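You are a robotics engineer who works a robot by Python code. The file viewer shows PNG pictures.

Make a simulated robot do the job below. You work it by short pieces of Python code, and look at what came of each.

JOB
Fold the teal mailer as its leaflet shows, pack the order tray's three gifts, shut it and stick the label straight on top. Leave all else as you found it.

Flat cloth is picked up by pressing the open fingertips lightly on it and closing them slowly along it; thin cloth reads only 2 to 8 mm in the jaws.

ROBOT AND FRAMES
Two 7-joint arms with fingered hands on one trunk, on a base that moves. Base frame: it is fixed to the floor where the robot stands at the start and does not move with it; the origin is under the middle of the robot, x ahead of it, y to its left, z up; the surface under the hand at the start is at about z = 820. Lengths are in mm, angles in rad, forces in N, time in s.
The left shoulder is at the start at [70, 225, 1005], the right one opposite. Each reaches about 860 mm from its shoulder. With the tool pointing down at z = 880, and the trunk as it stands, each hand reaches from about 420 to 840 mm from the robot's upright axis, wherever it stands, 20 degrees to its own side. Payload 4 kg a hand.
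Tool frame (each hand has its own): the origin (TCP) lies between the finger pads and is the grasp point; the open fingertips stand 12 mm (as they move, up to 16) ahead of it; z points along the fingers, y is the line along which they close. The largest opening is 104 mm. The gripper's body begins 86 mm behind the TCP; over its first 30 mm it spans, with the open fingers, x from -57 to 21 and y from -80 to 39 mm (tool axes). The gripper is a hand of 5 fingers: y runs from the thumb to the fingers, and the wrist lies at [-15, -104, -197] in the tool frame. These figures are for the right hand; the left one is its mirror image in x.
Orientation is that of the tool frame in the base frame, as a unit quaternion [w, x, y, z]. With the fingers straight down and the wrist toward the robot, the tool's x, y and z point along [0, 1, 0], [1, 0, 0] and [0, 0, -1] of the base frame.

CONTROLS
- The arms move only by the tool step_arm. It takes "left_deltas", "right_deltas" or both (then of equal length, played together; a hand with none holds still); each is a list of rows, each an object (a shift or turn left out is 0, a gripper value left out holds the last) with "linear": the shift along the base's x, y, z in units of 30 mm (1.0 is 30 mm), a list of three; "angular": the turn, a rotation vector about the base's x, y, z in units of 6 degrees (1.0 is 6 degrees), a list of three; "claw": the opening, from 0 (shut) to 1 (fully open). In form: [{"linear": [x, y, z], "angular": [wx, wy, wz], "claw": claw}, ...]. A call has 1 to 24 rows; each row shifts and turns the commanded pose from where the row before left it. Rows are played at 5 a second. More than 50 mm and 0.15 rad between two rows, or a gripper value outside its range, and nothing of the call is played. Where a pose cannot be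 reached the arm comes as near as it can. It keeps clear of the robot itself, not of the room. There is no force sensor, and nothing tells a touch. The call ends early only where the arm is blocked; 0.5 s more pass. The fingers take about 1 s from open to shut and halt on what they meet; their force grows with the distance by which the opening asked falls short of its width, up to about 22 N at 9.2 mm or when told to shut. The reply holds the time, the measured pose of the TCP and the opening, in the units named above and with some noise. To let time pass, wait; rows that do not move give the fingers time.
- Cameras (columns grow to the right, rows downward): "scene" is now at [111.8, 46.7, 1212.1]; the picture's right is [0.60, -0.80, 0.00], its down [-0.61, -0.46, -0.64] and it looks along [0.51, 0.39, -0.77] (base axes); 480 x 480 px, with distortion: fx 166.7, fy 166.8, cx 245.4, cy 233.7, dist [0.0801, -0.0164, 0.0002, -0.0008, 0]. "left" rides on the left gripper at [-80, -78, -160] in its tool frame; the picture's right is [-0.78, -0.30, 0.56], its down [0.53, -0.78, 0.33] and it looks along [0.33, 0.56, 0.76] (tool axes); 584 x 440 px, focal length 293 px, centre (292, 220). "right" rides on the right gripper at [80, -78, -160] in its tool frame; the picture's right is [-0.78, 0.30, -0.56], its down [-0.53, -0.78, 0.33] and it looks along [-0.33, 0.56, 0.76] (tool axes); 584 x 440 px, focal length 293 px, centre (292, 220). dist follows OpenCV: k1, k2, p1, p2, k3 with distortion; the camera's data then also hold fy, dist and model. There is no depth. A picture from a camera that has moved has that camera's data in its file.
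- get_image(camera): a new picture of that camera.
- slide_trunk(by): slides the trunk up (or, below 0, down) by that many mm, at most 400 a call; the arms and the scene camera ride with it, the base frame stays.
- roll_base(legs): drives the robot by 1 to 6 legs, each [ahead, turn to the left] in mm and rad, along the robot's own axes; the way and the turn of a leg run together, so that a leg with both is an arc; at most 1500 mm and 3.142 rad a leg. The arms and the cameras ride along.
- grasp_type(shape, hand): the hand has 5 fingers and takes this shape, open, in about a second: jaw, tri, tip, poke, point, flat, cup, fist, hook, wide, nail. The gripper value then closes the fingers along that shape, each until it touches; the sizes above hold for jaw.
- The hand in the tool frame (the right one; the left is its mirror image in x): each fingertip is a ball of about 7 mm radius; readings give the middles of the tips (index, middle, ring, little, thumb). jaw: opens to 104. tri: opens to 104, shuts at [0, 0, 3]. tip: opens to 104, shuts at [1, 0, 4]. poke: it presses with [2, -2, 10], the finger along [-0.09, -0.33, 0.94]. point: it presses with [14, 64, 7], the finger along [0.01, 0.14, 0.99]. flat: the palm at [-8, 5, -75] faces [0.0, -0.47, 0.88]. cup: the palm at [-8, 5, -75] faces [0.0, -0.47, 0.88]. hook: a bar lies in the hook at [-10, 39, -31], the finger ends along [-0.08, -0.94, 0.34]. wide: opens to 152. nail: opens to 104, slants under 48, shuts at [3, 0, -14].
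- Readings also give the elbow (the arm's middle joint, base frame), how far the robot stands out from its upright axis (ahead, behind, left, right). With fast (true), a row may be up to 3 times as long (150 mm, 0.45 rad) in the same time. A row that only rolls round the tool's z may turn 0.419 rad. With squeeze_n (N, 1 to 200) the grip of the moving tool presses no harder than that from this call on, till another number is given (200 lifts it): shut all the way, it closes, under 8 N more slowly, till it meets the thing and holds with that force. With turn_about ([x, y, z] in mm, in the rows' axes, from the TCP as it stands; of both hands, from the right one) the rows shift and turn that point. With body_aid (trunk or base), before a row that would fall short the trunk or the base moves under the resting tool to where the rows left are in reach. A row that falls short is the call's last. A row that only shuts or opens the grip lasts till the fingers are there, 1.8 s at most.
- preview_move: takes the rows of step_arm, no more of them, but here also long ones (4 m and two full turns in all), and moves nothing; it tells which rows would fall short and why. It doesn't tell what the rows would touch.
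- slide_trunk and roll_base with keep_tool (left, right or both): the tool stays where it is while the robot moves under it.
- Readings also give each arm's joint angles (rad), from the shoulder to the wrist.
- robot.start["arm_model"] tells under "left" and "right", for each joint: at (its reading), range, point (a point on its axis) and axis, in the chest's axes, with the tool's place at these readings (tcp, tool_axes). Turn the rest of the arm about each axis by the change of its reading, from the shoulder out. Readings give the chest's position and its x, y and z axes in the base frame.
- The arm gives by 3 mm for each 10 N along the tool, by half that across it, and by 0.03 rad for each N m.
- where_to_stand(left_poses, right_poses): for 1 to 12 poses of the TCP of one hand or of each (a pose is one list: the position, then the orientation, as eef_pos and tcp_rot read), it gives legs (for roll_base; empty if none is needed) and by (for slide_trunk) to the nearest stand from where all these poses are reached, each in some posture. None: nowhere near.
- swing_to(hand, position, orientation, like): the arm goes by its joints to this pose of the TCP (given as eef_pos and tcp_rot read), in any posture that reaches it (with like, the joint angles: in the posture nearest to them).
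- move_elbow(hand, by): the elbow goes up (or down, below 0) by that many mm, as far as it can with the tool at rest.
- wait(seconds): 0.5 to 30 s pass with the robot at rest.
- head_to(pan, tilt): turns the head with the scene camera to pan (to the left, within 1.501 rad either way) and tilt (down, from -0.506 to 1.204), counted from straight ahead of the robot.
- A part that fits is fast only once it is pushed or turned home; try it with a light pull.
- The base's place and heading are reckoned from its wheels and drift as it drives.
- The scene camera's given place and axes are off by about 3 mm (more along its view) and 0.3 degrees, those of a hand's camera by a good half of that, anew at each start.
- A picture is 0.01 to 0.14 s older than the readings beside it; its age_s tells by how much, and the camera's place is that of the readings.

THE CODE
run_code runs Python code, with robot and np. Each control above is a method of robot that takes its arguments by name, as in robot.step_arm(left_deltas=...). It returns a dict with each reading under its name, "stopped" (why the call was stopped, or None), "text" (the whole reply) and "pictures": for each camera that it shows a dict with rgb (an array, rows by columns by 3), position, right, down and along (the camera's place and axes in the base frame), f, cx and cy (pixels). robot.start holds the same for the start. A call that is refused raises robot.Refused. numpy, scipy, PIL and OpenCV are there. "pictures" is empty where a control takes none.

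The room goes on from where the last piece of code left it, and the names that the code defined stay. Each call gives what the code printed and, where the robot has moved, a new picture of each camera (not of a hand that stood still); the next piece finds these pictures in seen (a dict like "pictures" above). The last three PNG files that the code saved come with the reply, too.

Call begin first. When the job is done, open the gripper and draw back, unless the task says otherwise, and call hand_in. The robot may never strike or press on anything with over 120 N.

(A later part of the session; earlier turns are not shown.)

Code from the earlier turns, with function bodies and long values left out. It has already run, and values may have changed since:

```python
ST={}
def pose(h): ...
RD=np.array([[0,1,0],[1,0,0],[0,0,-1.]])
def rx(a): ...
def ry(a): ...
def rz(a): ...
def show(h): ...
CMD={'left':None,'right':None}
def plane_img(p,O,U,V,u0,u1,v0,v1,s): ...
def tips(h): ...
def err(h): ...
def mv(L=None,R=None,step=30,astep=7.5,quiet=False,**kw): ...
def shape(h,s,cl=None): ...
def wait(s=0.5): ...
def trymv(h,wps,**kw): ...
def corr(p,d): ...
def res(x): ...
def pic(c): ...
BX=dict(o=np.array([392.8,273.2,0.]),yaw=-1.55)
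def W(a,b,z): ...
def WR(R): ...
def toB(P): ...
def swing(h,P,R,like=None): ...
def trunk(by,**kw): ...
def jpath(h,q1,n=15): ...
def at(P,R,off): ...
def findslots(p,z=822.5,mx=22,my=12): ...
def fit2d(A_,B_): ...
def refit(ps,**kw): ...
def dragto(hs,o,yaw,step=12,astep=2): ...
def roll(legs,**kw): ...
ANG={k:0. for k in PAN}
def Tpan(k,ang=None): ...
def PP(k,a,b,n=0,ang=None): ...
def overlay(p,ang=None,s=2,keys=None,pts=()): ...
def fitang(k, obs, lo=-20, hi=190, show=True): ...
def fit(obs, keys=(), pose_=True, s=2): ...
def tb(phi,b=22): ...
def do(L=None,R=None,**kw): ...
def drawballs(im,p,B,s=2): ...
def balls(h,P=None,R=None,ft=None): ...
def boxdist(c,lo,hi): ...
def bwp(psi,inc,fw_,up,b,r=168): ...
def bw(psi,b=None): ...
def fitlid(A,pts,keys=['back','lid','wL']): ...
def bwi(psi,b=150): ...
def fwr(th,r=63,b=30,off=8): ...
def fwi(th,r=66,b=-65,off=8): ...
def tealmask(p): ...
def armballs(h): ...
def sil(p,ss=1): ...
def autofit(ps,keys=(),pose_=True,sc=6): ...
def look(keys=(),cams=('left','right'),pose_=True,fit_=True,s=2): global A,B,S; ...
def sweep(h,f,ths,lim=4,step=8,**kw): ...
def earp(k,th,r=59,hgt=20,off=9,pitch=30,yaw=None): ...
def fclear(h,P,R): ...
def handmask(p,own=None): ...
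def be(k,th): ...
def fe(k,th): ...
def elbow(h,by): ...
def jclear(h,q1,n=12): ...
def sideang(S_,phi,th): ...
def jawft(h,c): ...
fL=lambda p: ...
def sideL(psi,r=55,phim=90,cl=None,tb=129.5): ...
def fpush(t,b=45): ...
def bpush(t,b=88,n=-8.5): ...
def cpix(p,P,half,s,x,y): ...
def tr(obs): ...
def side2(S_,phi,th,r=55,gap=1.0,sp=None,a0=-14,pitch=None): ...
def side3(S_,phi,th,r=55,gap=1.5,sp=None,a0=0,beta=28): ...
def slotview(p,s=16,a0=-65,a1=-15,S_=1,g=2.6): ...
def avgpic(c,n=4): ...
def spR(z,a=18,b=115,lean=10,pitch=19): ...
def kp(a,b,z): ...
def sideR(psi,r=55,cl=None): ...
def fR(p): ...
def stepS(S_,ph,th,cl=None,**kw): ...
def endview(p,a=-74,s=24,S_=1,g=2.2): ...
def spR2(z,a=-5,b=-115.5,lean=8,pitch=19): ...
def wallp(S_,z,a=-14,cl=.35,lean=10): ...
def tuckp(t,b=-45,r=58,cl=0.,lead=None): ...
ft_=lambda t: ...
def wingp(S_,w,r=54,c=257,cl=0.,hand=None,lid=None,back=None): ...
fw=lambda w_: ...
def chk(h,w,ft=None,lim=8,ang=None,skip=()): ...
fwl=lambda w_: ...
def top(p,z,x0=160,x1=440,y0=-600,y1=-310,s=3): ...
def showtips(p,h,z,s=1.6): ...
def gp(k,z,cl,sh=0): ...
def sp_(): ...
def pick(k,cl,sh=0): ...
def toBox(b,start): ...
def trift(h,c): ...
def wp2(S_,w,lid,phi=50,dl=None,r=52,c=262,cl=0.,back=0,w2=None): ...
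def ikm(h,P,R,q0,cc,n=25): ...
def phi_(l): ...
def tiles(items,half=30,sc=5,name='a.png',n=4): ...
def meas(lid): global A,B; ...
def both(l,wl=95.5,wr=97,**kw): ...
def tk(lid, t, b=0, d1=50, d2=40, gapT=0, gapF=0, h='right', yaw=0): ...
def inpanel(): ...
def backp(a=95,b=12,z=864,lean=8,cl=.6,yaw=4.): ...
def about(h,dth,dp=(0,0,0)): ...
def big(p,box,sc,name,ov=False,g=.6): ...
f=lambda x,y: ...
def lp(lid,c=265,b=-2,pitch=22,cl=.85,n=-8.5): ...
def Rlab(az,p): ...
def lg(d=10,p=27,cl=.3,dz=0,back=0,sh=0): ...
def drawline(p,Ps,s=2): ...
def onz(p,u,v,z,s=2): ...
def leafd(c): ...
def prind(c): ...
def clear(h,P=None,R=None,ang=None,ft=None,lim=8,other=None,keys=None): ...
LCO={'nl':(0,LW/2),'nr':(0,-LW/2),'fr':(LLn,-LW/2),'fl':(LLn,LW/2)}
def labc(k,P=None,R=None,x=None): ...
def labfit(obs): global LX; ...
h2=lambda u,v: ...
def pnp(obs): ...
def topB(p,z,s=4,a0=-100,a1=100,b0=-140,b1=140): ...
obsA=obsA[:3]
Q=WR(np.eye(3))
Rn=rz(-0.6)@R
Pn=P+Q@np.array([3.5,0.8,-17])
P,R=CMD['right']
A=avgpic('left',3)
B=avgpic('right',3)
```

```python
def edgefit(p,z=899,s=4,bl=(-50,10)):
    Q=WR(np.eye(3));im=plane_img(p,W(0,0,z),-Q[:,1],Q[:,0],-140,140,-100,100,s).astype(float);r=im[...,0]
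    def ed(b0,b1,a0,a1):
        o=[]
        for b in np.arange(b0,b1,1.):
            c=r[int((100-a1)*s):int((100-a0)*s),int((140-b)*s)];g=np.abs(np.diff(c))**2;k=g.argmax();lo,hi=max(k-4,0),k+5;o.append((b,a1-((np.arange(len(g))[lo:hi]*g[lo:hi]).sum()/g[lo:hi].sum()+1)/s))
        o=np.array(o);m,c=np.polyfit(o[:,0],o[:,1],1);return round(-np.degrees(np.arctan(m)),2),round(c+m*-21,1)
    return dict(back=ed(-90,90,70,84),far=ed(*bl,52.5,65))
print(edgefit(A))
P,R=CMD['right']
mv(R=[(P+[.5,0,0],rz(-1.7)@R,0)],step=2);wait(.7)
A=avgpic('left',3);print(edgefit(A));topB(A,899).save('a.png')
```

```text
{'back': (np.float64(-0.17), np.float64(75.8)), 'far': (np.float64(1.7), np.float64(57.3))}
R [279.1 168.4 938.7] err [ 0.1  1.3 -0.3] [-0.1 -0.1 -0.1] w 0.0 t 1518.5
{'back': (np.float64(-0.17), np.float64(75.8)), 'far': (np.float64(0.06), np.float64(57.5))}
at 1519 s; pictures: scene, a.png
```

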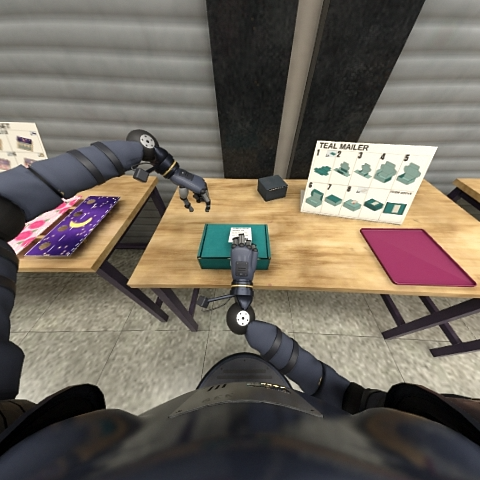

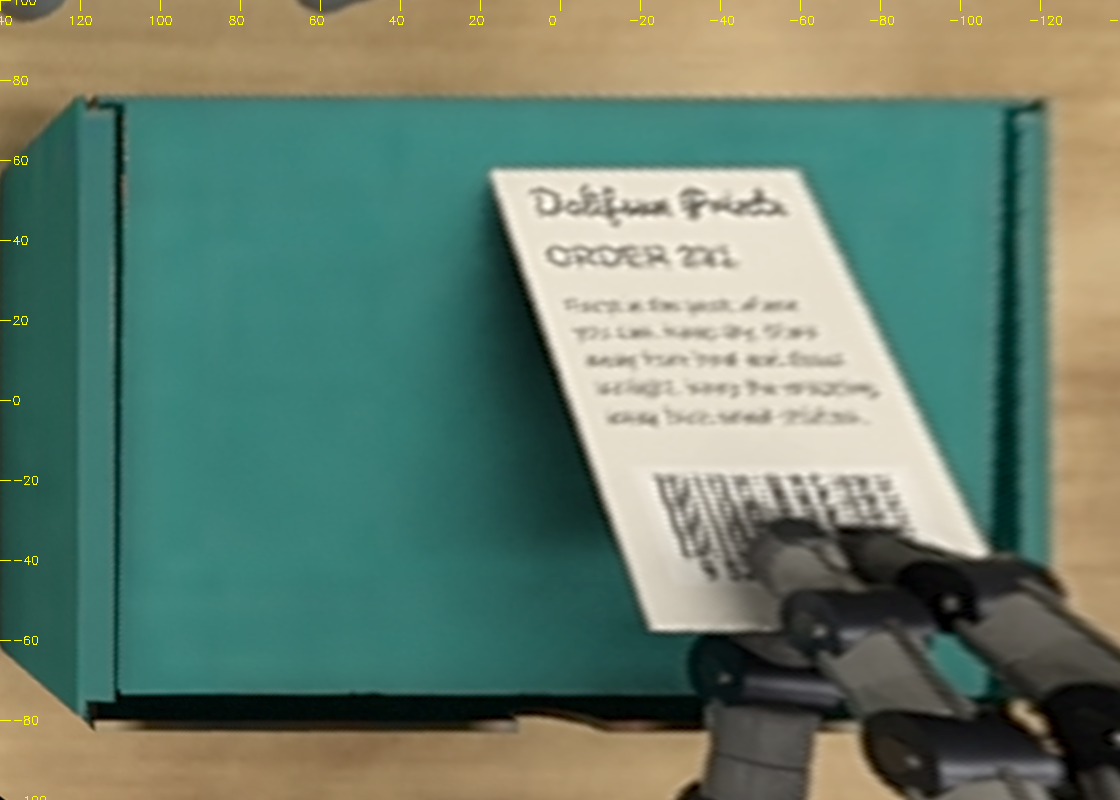

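```python
fl_=np.array(ST['left_fingertips']);tiltx=np.degrees(np.arctan2(fl_[0,2]-fl_[4,2],fl_[0,1]-fl_[4,1]))
RLp=WR(rz(-90)@RD)@rx(-tiltx);MID=(fl_[0]+fl_[4])/2
def pin(a,z,b=-21): return at(W(a,b,z),RLp,MID),RLp,.38
print([toB(pin(55,925)[0]+RLp@t).round(1) for t in fl_[[0,4]]],clear('left',*pin(55,909)[:2],lim=20,other=balls('right')))
do(L=[pin(66,965,20),pin(58,945),pin(55,918)],step=12);wait(.7)
print([toB(t).round(1) for t in np.array(tips('left'))[[0,4]]])
A=avgpic('left',2);B=avgpic('right',2);big(B,(100,150,370,400),4,'b.png');topB(A,899).save('a.png')
```

```text
[array([ 54.7, -47.6, 925. ]), array([ 55.4,   5.6, 925. ])] [(2, 'thumb', 'lid'), (2, 'tip0', 'lid'), (15, 'thumb', 'back'), (16, 'tip0', 'back'), (19, 'dip0', 'lid'), (19, 'tIP', 'lid')]
PV ['every row is in reach']
L [372.8 166.5 922.2] err [-0.2  1.3  0.7] [0.5 0.6 0.3] w 38.1 t 1522.8
[array([ 54.3, -46.4, 918.9]), array([ 54.8,   6.7, 919.4])]
at 1524 s; pictures: scene, left, b.png, a.png
```

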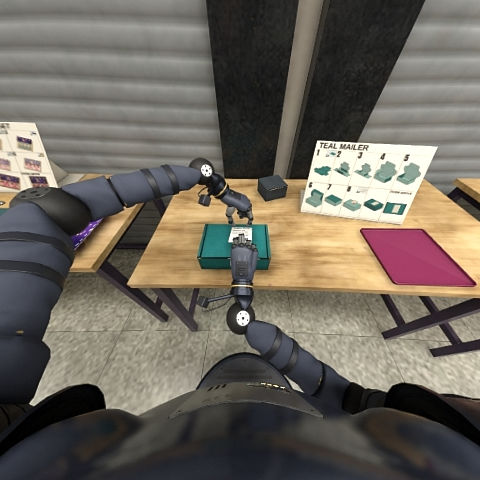

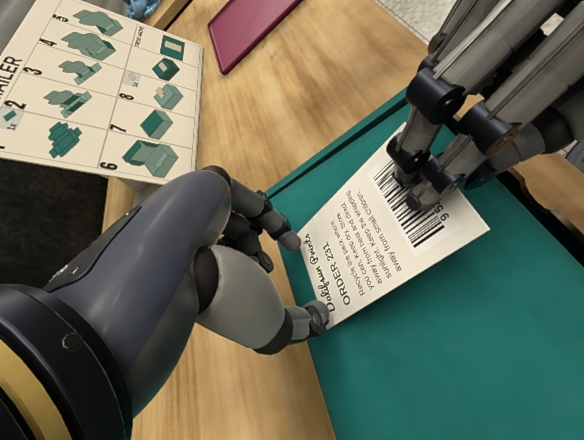

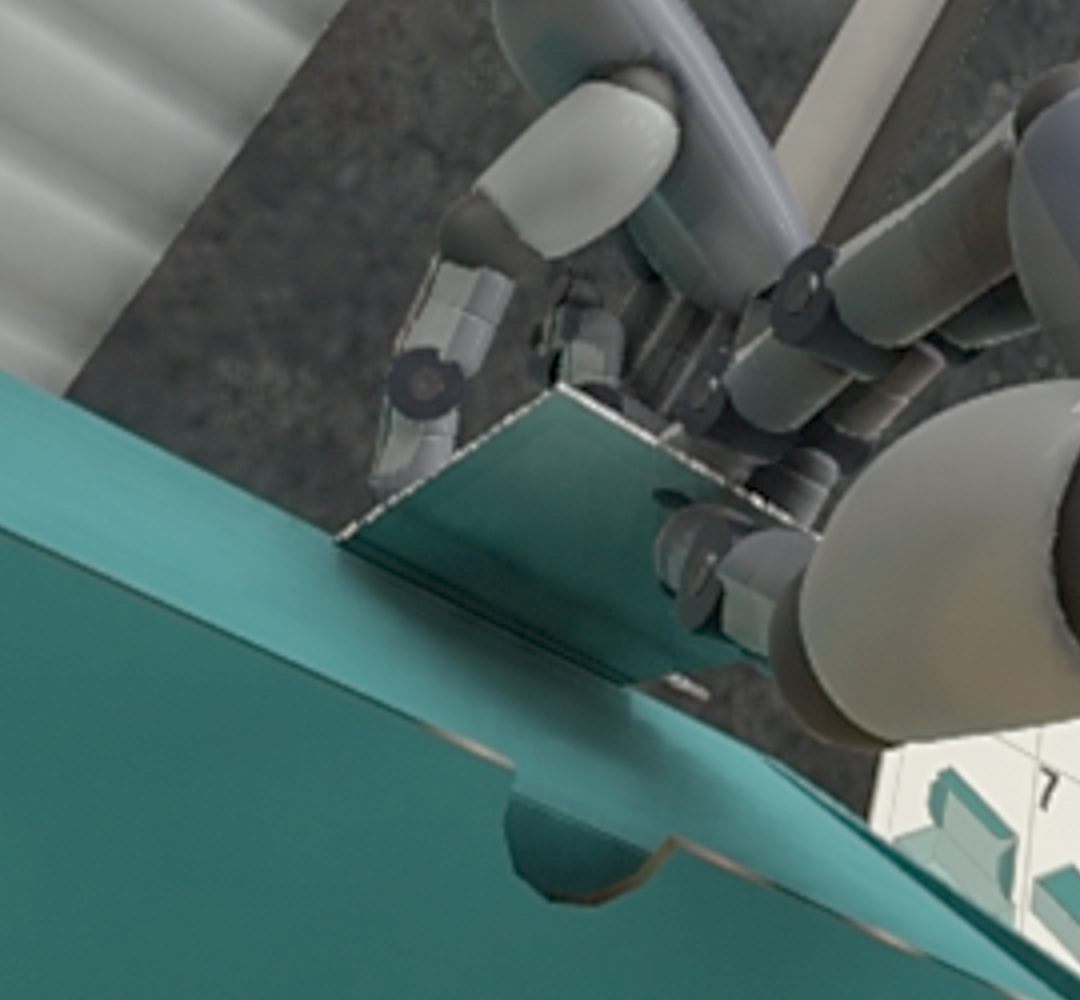

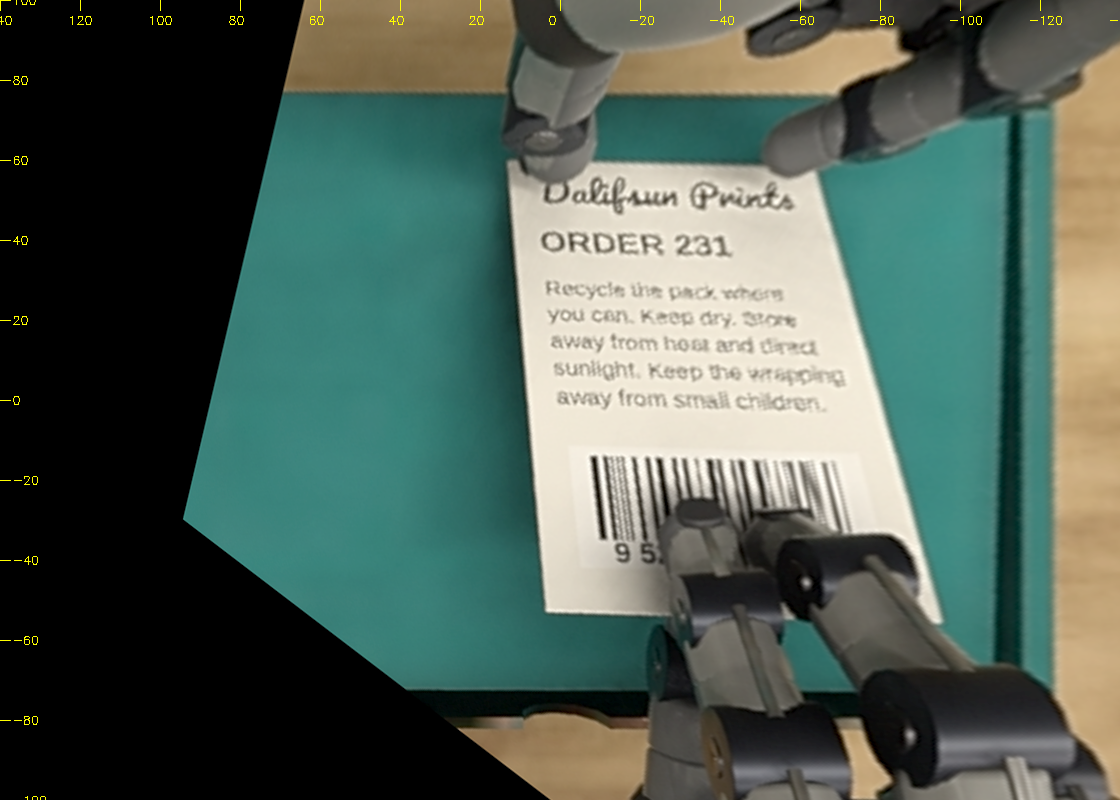

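```python
def edgefit2(p,z=899,s=4,bb=(-40,-14),bf=(-44,-14)):
    Q=WR(np.eye(3));im=plane_img(p,W(0,0,z),-Q[:,1],Q[:,0],-140,140,-100,100,s).astype(float);r=im[...,0]
    def ed(bs,a0,a1):
        o=[]
        for b in bs:
            c=r[int((100-a1)*s):int((100-a0)*s),int((140-b)*s)];g=np.abs(np.diff(c))**2;k=g.argmax();lo,hi=max(k-4,0),k+5;o.append((b,a1-((np.arange(len(g))[lo:hi]*g[lo:hi]).sum()/g[lo:hi].sum()+1)/s))
        o=np.array(o);m,c=np.polyfit(o[:,0],o[:,1],1);return float(round(-np.degrees(np.arctan(m)),2)),float(round(c+m*-21,1))
    return dict(back=ed(np.r_[-60:-20,20:60],71,83),far=ed(np.r_[-46:-14],56.5,66))
print(edgefit2(A))
P,R=CMD['right']
mv(R=[(P+[0,1.2,0],rz(0.8)@R,0)],quiet=True);wait(.5)
A=avgpic('left',2);print(edgefit2(A));topB(A,899).save('a.png')
```

```text
{'back': (-0.33, 76.5), 'far': (-1.36, 59.2)}
{'back': (-0.33, 76.6), 'far': (-1.04, 59.5)}
at 1525 s; pictures: scene, a.png
```

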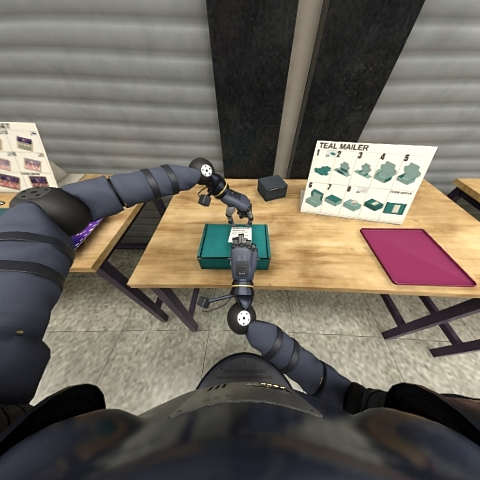

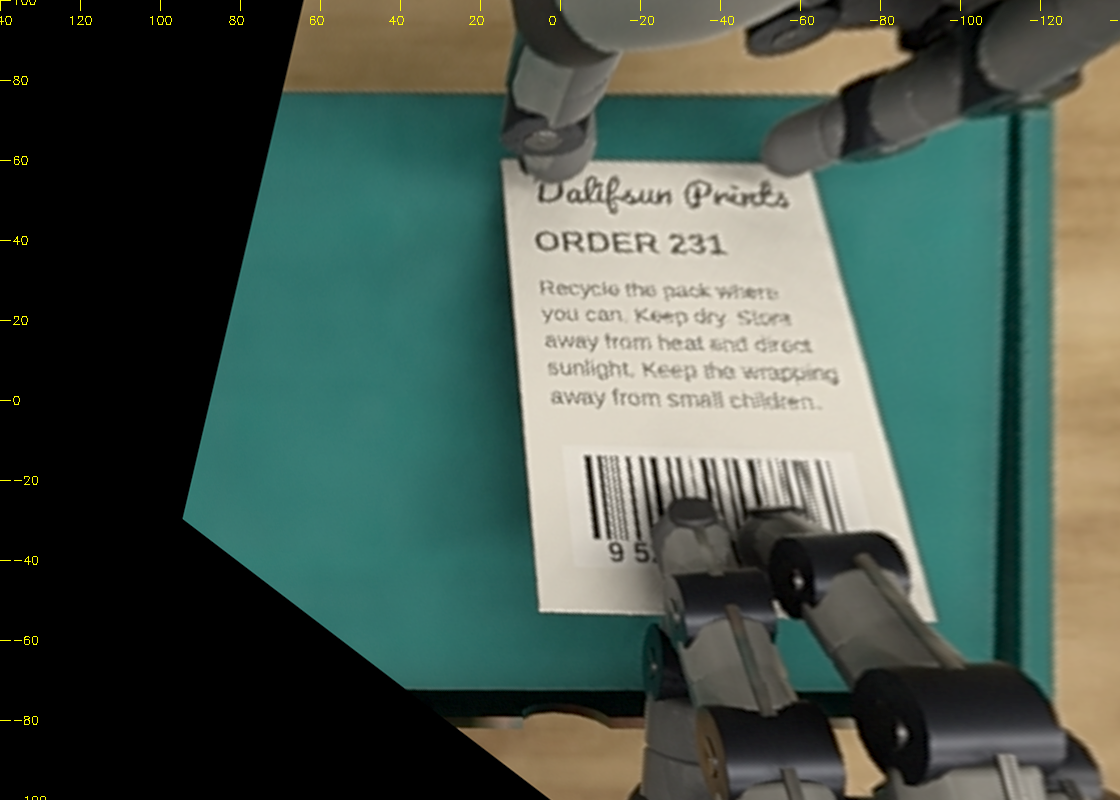

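```python
P,R=CMD['right']
mv(R=[(P,rz(0.9)@R,0)],L=[pin(56,912,-23.5)],step=6,quiet=True)
for z in (908.5,906.5,904.5):
    mv(L=[pin(56,z,-23.5)],quiet=True);wait(.5);e=err('left')[0];print(z,e.round(1),[toB(t).round(1) for t in np.array(tips('left'))[[0,4]]])
    if e[2]>2.0: break
A=avgpic('left',2);B=avgpic('right',2);print(edgefit2(A));topB(A,899).save('a.png');big(B,(100,150,370,400),4,'b.png')
```

```text
908.5 [-0.7  0.8  2.2] [array([ 55.1, -49.3, 910.5]), array([ 55.4,   4.4, 911. ])]
{'back': (0.01, 75.4), 'far': (-0.63, 57.6)}
at 1526 s; pictures: scene, left, a.png, b.png
```

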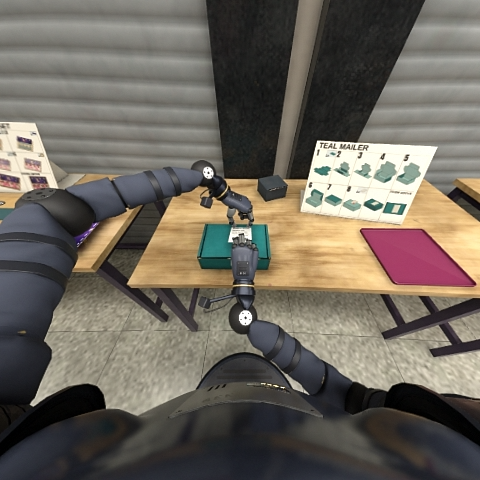

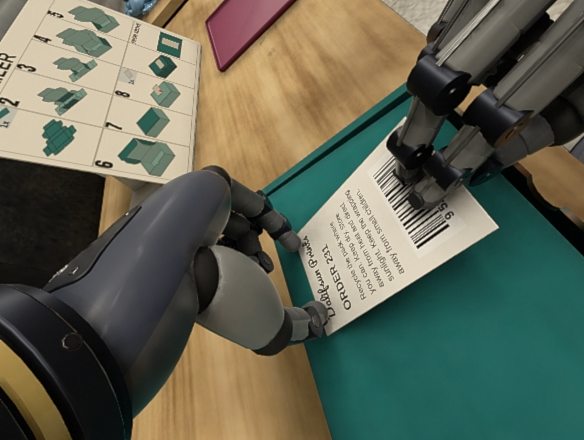

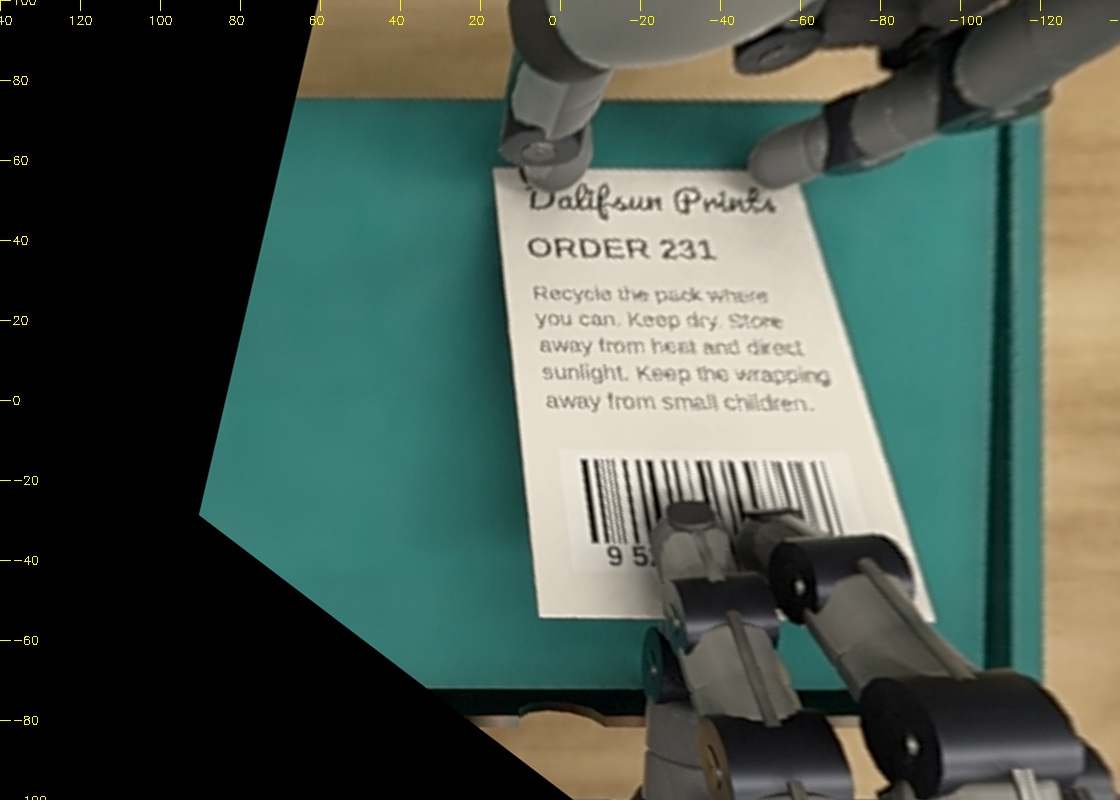

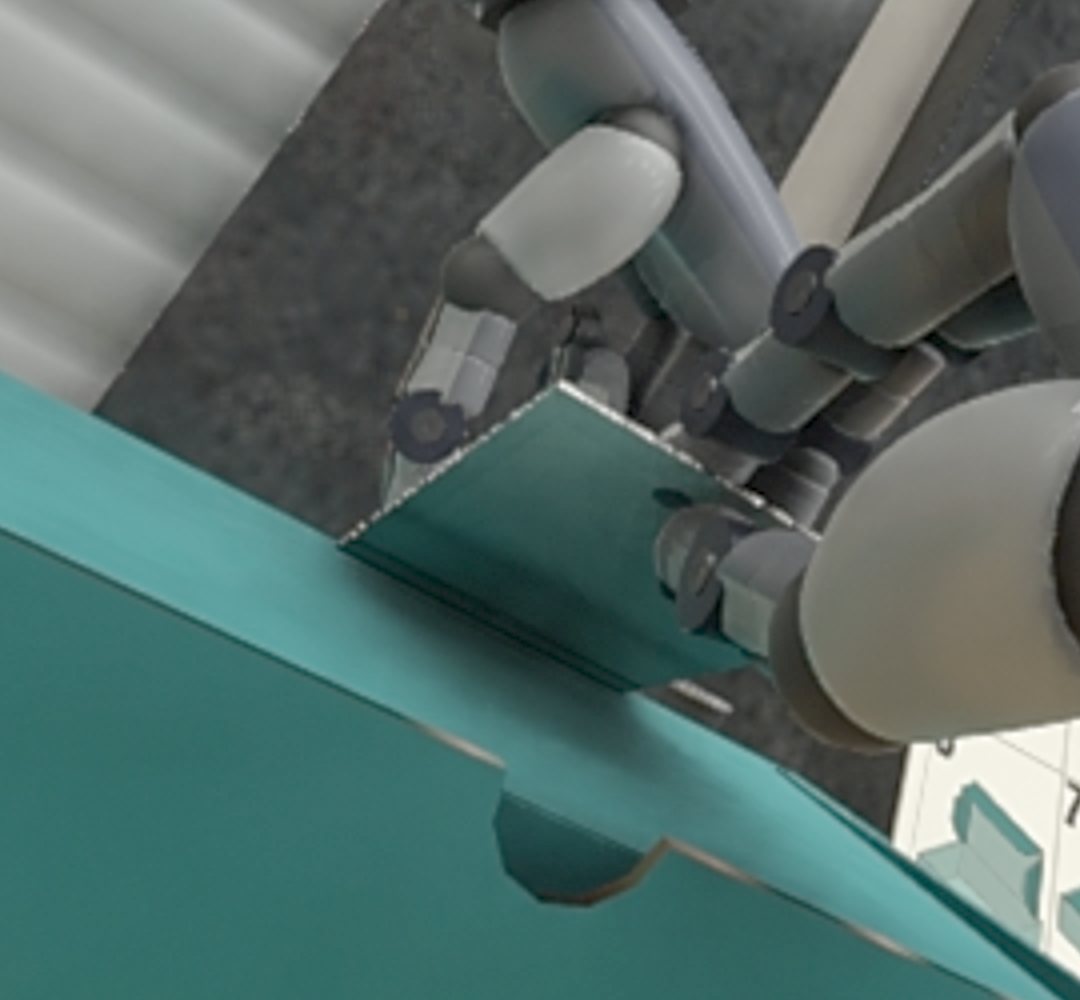

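```python
for z in (906.5,904.5):
    mv(L=[pin(56,z,-23.5)],quiet=True);wait(.5);e=err('left')[0];print(z,e.round(1),[toB(t).round(1) for t in np.array(tips('left'))[[0,4]]])
    if e[2]>3.0: break
A=avgpic('left',2);print(edgefit2(A));topB(A,899).save('a.png')
```

```text
906.5 [-0.4 -0.6  4.2] [array([ 55.4, -50.7, 910.7]), array([ 56.4,   3.4, 910.2])]
{'back': (-0.34, 76.7), 'far': (-0.71, 58.9)}
at 1527 s; pictures: scene, a.png
```

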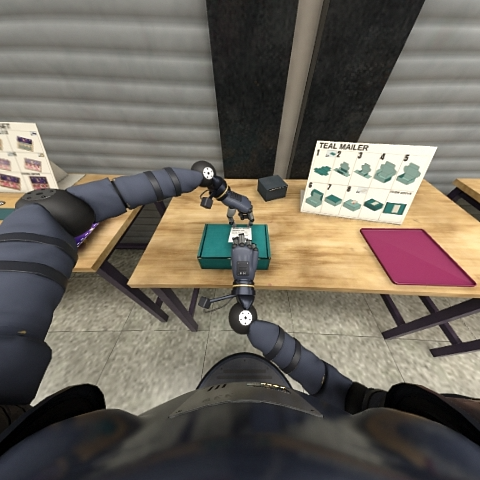

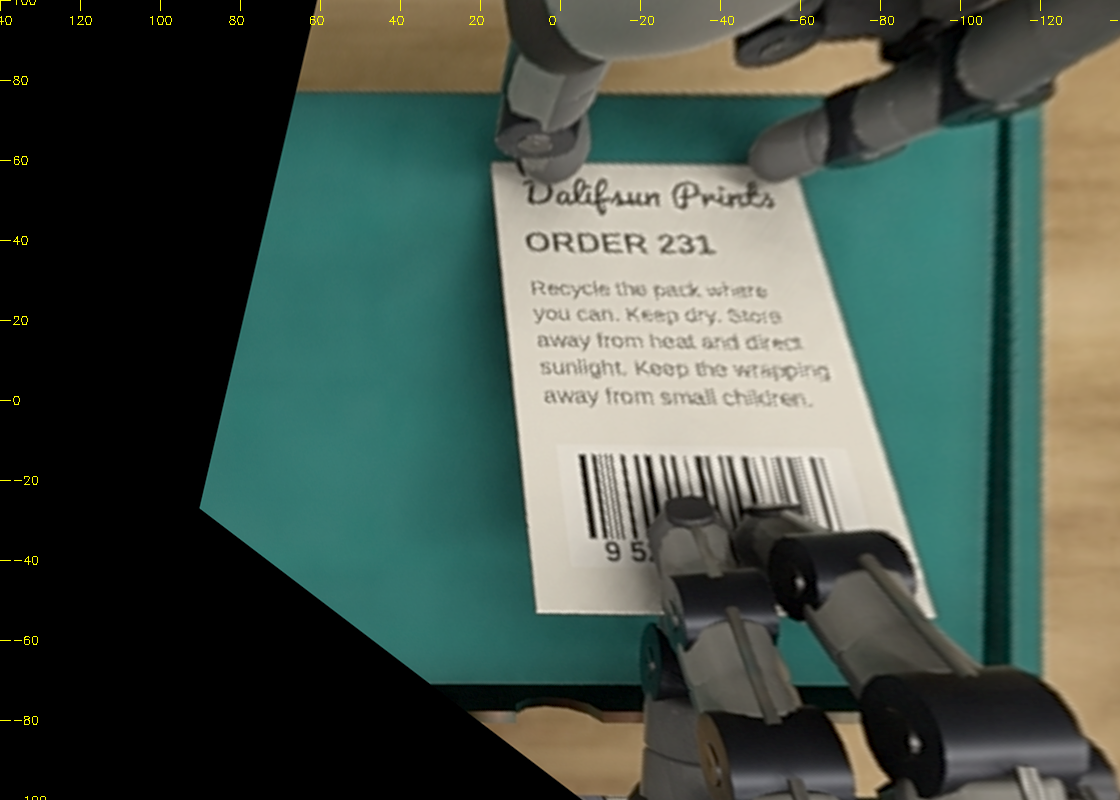

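```python
P,R=CMD['right']
mv(R=[(P+R[:,1]*3,R,.1)],quiet=True);wait(.5)
mv(R=[(P+R[:,1]*6,R,.17)],quiet=True);wait(.5);print(sp_())
A=avgpic('left',2);print(edgefit2(A))
u=WR(np.eye(3))[:,0]
mv(R=[(P+R[:,1]*6-u*12,R,.17),(P+R[:,1]*6-u*40+[0,0,2],R,.17)],step=2.5,quiet=True);wait(1)
A=avgpic('left',2);B=avgpic('right',2);print(edgefit2(A),err('left')[0].round(1));topB(A,899).save('a.png');big(B,(100,150,370,400),4,'b.png')
```

```text
35.7
{'back': (-0.33, 76.5), 'far': (-0.7, 58.6)}
{'back': (0.57, 76.1), 'far': (0.49, 56.9)} [-1.   0.5  4.5]
at 1536 s; pictures: scene, right, a.png, b.png
```

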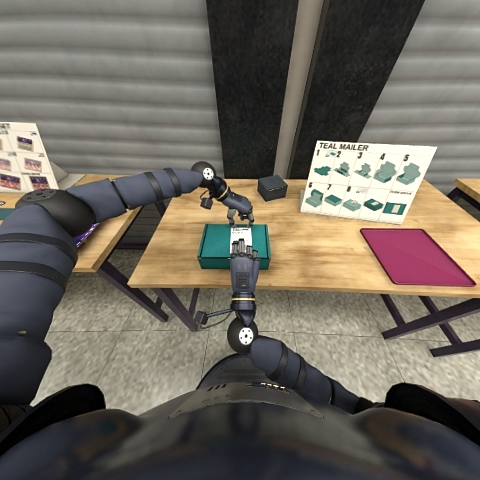

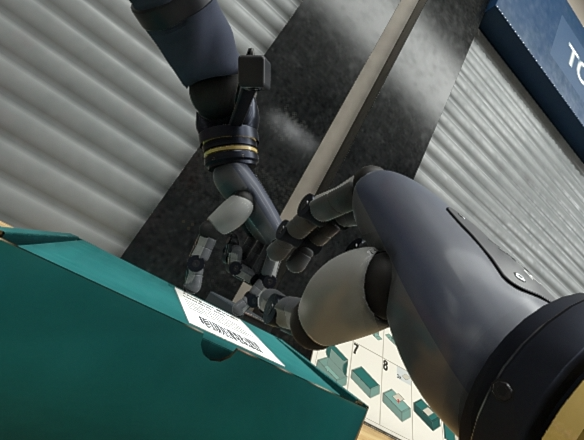

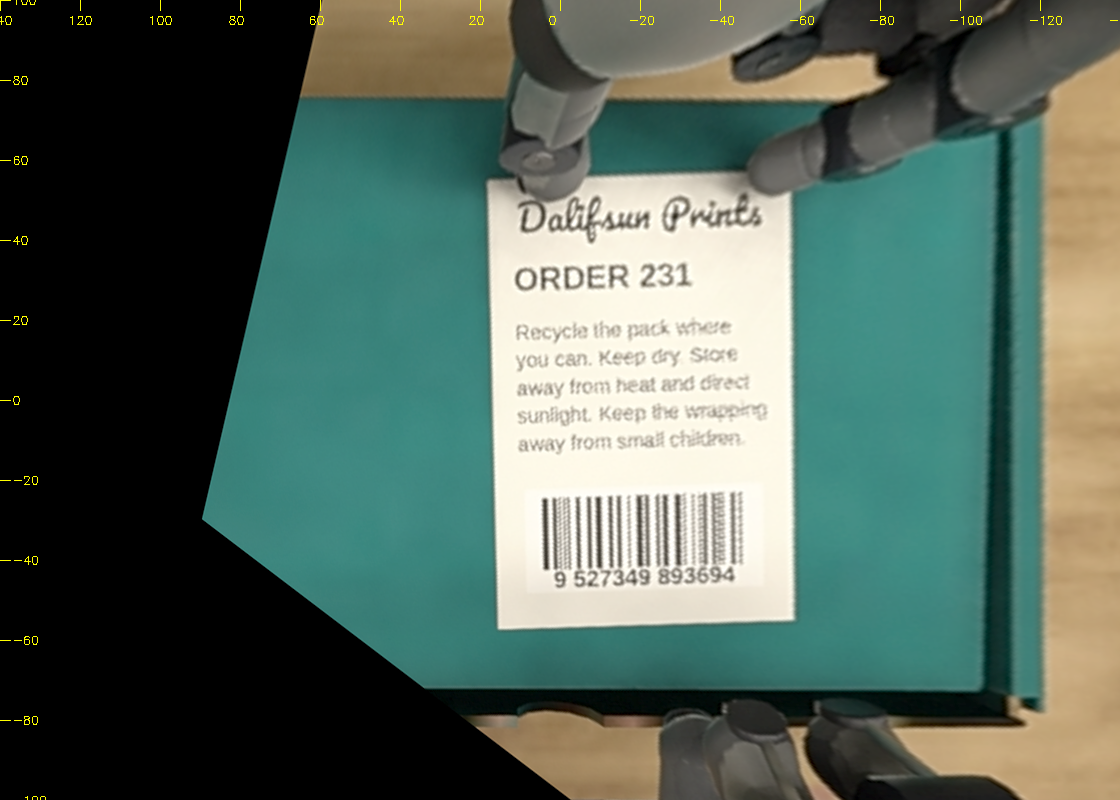

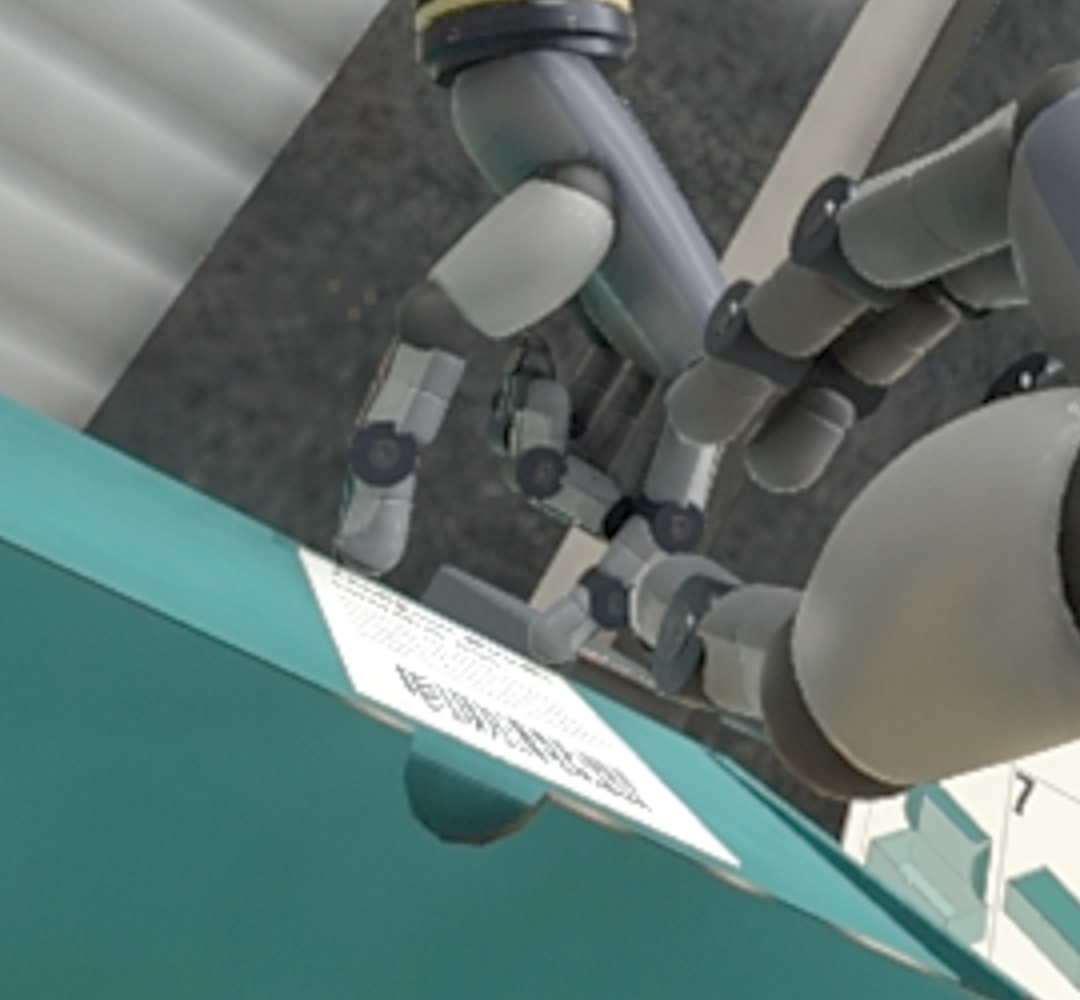

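```python
show('left')
P,R=CMD['right']
do(R=[(P+[-25,-20,25],R,.17),(P+[-20,-170,60],rz(5)@ry(10)@R,.17)],step=15)
for z in (912,918,930):
    mv(L=[pin(56,z,-23.5)],quiet=True,step=4);wait(.5);print(z,err('left')[0].round(1),[toB(t).round(1) for t in np.array(tips('left'))[[0,4]]])
do(L=[pin(90,965,10)],step=12);wait(.7)
A=avgpic('left',4);topB(A,899.5).save('a.png')
```

```text
left P [373.  163.2 914.5] y [-0.01 -1.    0.03] z [-0.01 -0.03 -1.  ] w 38.4 q [ 1.51  0.45 -1.62  1.34 -1.11  0.99  2.29] el [178.4, 500.4, 1134.7]
PV ['right hand would fall short: row 4, 5 (row 4: joint 4 at its end (1 is at the shoulder); short by 20.0 mm and 0.035 rad; the last pose is in reach with the trunk moved by 100.0 mm; with body_aid the robot looks for a place from which the rows are in reach)']
Traceback (most recent call last):
  File "code269", line 3, in <module>
    do(R=[(P+[-25,-20,25],R,.17),(P+[-20,-170,60],rz(5)@ry(10)@R,.17)],step=15)
    ~~^^^^^^^^^^^^^^^^^^^^^^^^^^^^^^^^^^^^^^^^^^^^^^^^^^^^^^^^^^^^^^^^^^^^^^^^^
  File "code46", line 3, in do
    if not pv(L=L,R=R): raise Halt()
                        ^^^^^^^^^^^^
Halt
at 1536 s; pictures: scene
```

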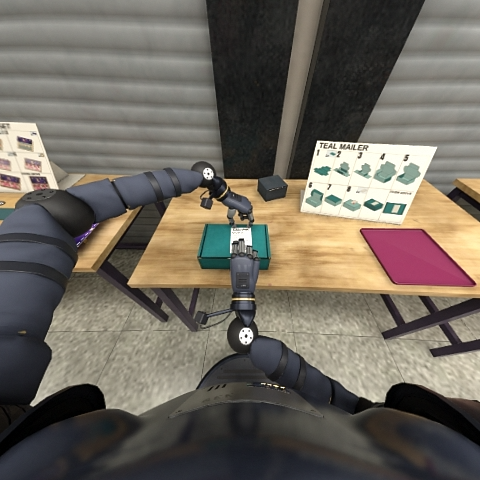

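```python
P,R=CMD['right']
w=[(P+[-5,-10,35],R,.17),(P+[40,-130,70],ry(8)@R,.17),(P+[110,-230,80],ry(15)@R,.17)]
chk('right',w,lim=12)
do(R=w,step=15)
for z in (912,918,930):
    mv(L=[pin(56,z,-23.5)],quiet=True,step=4);wait(.5);print(z,err('left')[0].round(1),[toB(t).round(1) for t in np.array(tips('left'))[[0,4]]])
do(L=[pin(90,965,10)],step=12);wait(.7)
A=avgpic('left',4);topB(A,899.5).save('a.png')
```

```text
right clear []
PV ['every row is in reach']
R [ 351.8  -62.2 1029.2] err [ 0.8 -1.   2.5] [-0.   0.1  0.1] w 17.6 t 1540.4
912 [-0.4  0.7 -0.5] [array([ 55.4, -49.4, 911.5]), array([ 56.1,   3.8, 910.6])]
918 [-0.6 -0.   1. ] [array([ 55.2, -50.1, 919. ]), array([ 55.9,   3.1, 918.1])]
930 [-0.7 -0.1  1.8] [array([ 55.1, -50.2, 931.8]), array([ 55.8,   3. , 930.9])]
PV ['every row is in reach']
L [406.8 197.3 968. ] err [-1.6  1.5 -0.5] [-0.1  0.3  0.3] w 37.7 t 1545.9
at 1547 s; pictures: scene, right, left, a.png
```

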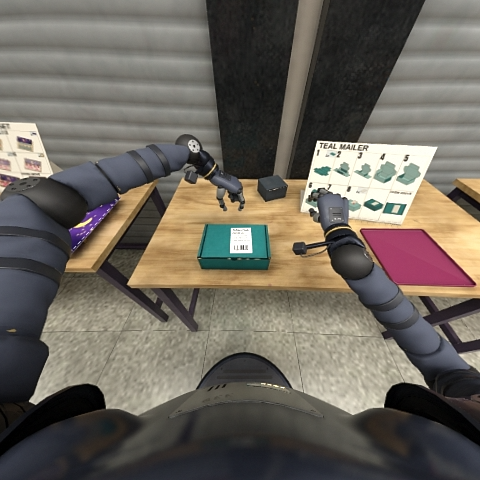

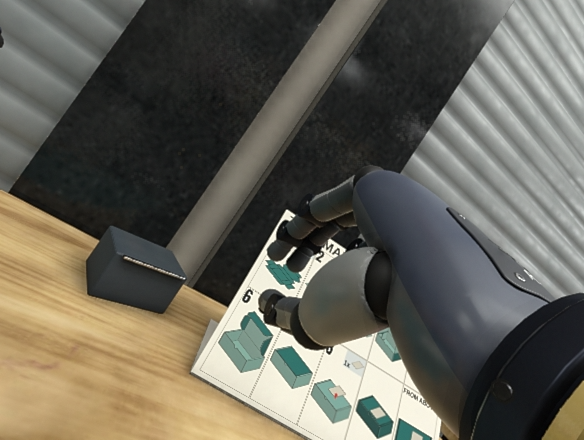

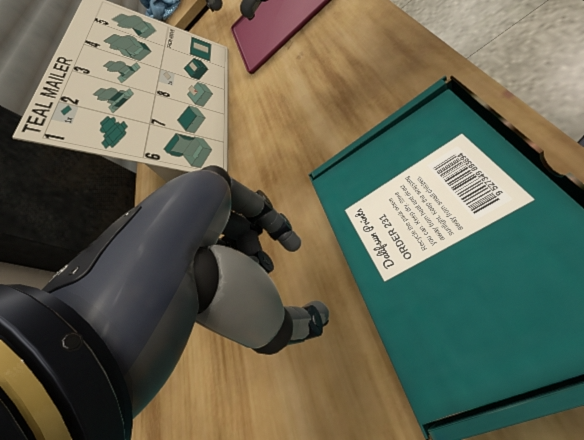

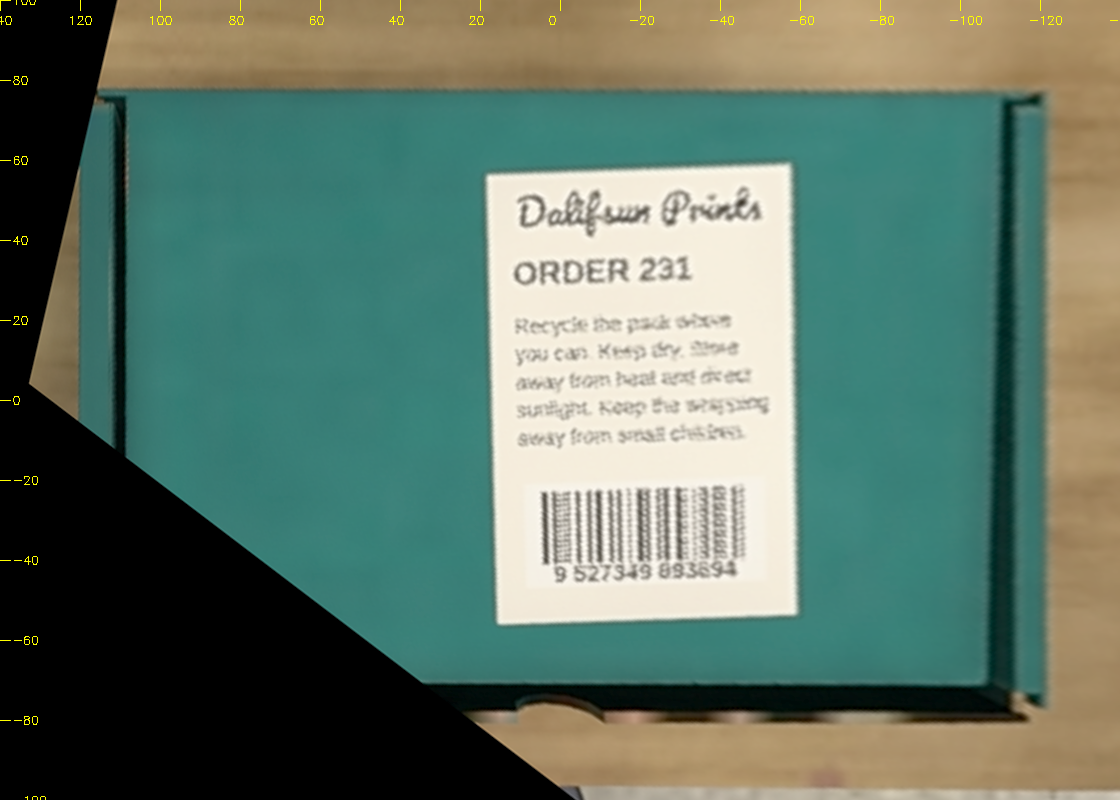

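```python
def labang(p,z=899.5,s=4):
    Q=WR(np.eye(3));im=plane_img(p,W(0,0,z),-Q[:,1],Q[:,0],-140,140,-100,100,s).astype(float);r=im[...,0];gch=im[...,1]
    def ed(bs,a0,a1,ch):
        o=[]
        for b in bs:
            c=ch[int((100-a1)*s):int((100-a0)*s),int((140-b)*s)];g=np.abs(np.diff(c))**2;k=g.argmax();lo,hi=max(k-4,0),k+5;o.append((b,a1-((np.arange(len(g))[lo:hi]*g[lo:hi]).sum()/g[lo:hi].sum()+1)/s))
        o=np.array(o);m,c=np.polyfit(o[:,0],o[:,1],1);return float(round(-np.degrees(np.arctan(m)),2)),float(round(c+m*-21,1))
    return dict(near=ed(np.arange(-52,10,.5),-63,-49,r),lidfront=ed(np.arange(-95,-15,.5),-75,-65,gch))
print(labang(A))
do(L=[pin(1,935,-21),pin(1,913,-21)],step=10);wait(.5)
for z in (909.5,907.5,906):
    mv(L=[pin(1,z,-21)],quiet=True);wait(.5);e=err('left')[0];print(z,e.round(1),[toB(t).round(1) for t in np.array(tips('left'))[[0,4]]])
A=avgpic('left',2);print(labang(A));big(A,(220,150,440,380),4,'b.png',g=.9)
```

```text
{'near': (1.86, -55.0), 'lidfront': (-0.19, -71.0)}
PV ['every row is in reach']
L [318.2 166.6 918. ] err [-0.8  0.6  1.5] [0.  0.3 0.3] w 37.7 t 1549.5
909.5 [-0.7  0.9  0.3] [array([  0.1, -46.6, 909.8]), array([  0.8,   6.6, 908.9])]
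907.5 [-1.1  0.1  0.7] [array([ -0.3, -47.4, 908.2]), array([  0.4,   5.8, 907.3])]
906 [-0.5  0.4  2.6] [array([  0.4, -47.1, 908.6]), array([  1.1,   6.8, 907.7])]
{'near': (1.79, -56.3), 'lidfront': (-0.41, -72.7)}
at 1553 s; pictures: scene, left, b.png
```

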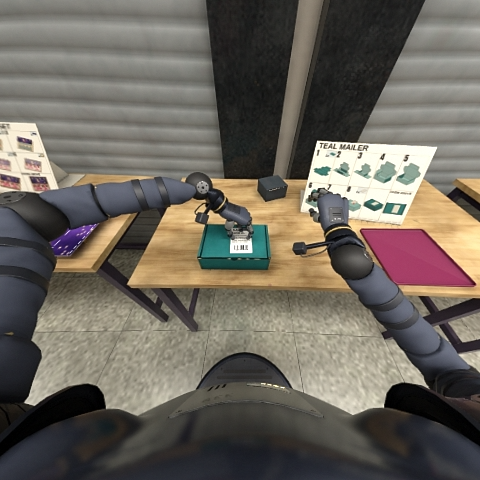

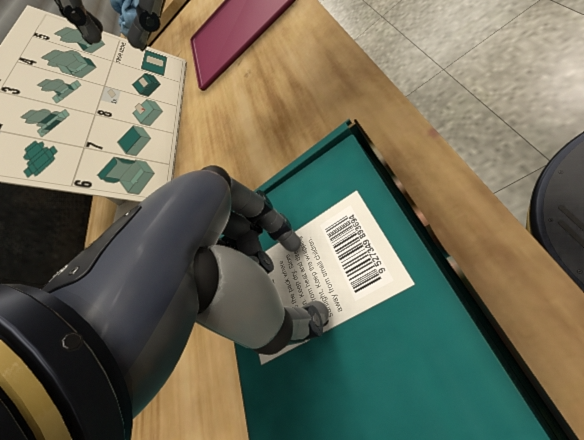

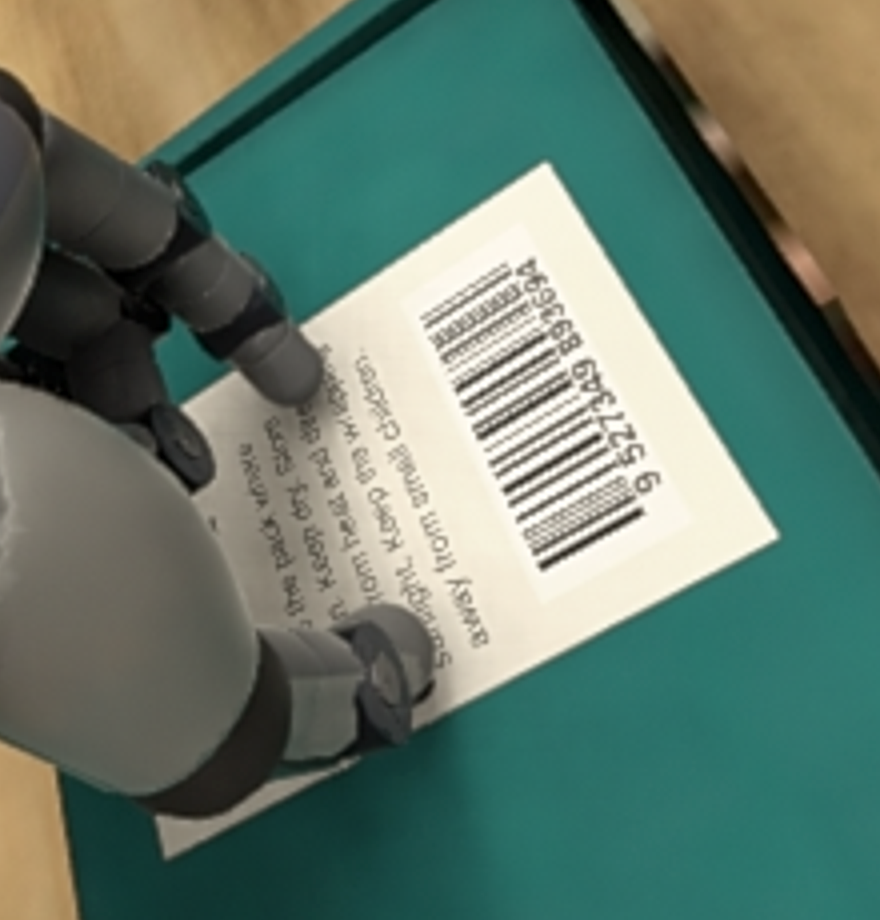

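```python
def pin2(a,z,b=-21,yaw=0,tl=1.0):
    R=rz(yaw)@RLp@rx(tl);return at(W(a,b,z),R,MID),R,.38
print([toB(pin2(1,906)[0]+pin2(1,906)[1]@t).round(1) for t in fl_[[0,4]]])
mv(L=[pin2(1,906)],quiet=True);wait(.5)
mv(L=[pin2(1,906,yaw=-2.6)],astep=1,quiet=True);wait(.7);print(err('left'),[toB(t).round(1) for t in np.array(tips('left'))[[0,4]]])
A=avgpic('left',2);print(labang(A))
```

```text
[array([  0.7, -47.6, 905.5]), array([  1.4,   5.6, 906.5])]
(array([-0.0802744 ,  0.40315626,  0.84381757]), array([0.38449134, 0.30995193, 0.27815083])) [array([ -0.5, -47.1, 906.2]), array([  3.8,   7.3, 907.7])]
{'near': (1.84, -57.3), 'lidfront': (-0.41, -73.6)}
at 1556 s; pictures: scene
```

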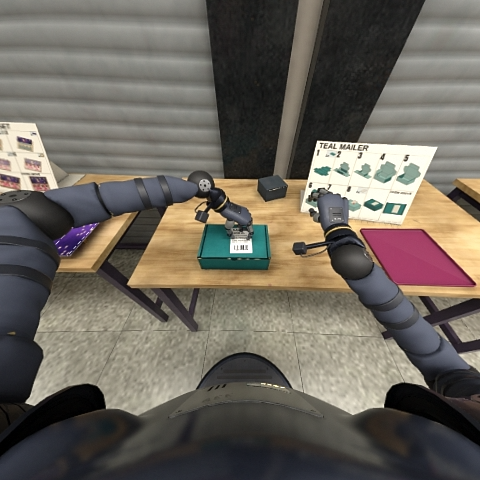

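```python
for z in (904.5,903.5):
    mv(L=[pin2(1,z,yaw=-2.6,tl=.5)],quiet=True);wait(.5);print(err('left')[0].round(1),[toB(t).round(1) for t in np.array(tips('left'))[[0,4]]])
A=avgpic('left',2);print(labang(A))
mv(L=[pin2(1,903.5,yaw=-5.2,tl=.5)],astep=1,quiet=True);wait(.7);print(err('left'),[toB(t).round(1) for t in np.array(tips('left'))[[0,4]]])
A=avgpic('left',2);print(labang(A));big(A,(220,150,440,380),4,'b.png',g=.9)
```

```text
[0.3 0.5 2.1] [array([ -0.1, -47. , 906.2]), array([  3. ,   7.2, 907.1])]
[0.4 0.8 3.1] [array([  0.7, -47.2, 906.4]), array([  2.3,   6.8, 907.1])]
{'near': (1.85, -57.1), 'lidfront': (-0.39, -73.7)}
(array([0.1355878 , 0.88297237, 3.44046071]), array([ 0.4114228 , -0.08955465,  0.1293803 ])) [array([ -0.8, -47.1, 906.7]), array([  2.1,   7.4, 907.2])]
{'near': (1.81, -57.4), 'lidfront': (-0.36, -73.8)}
at 1559 s; pictures: scene, b.png
```

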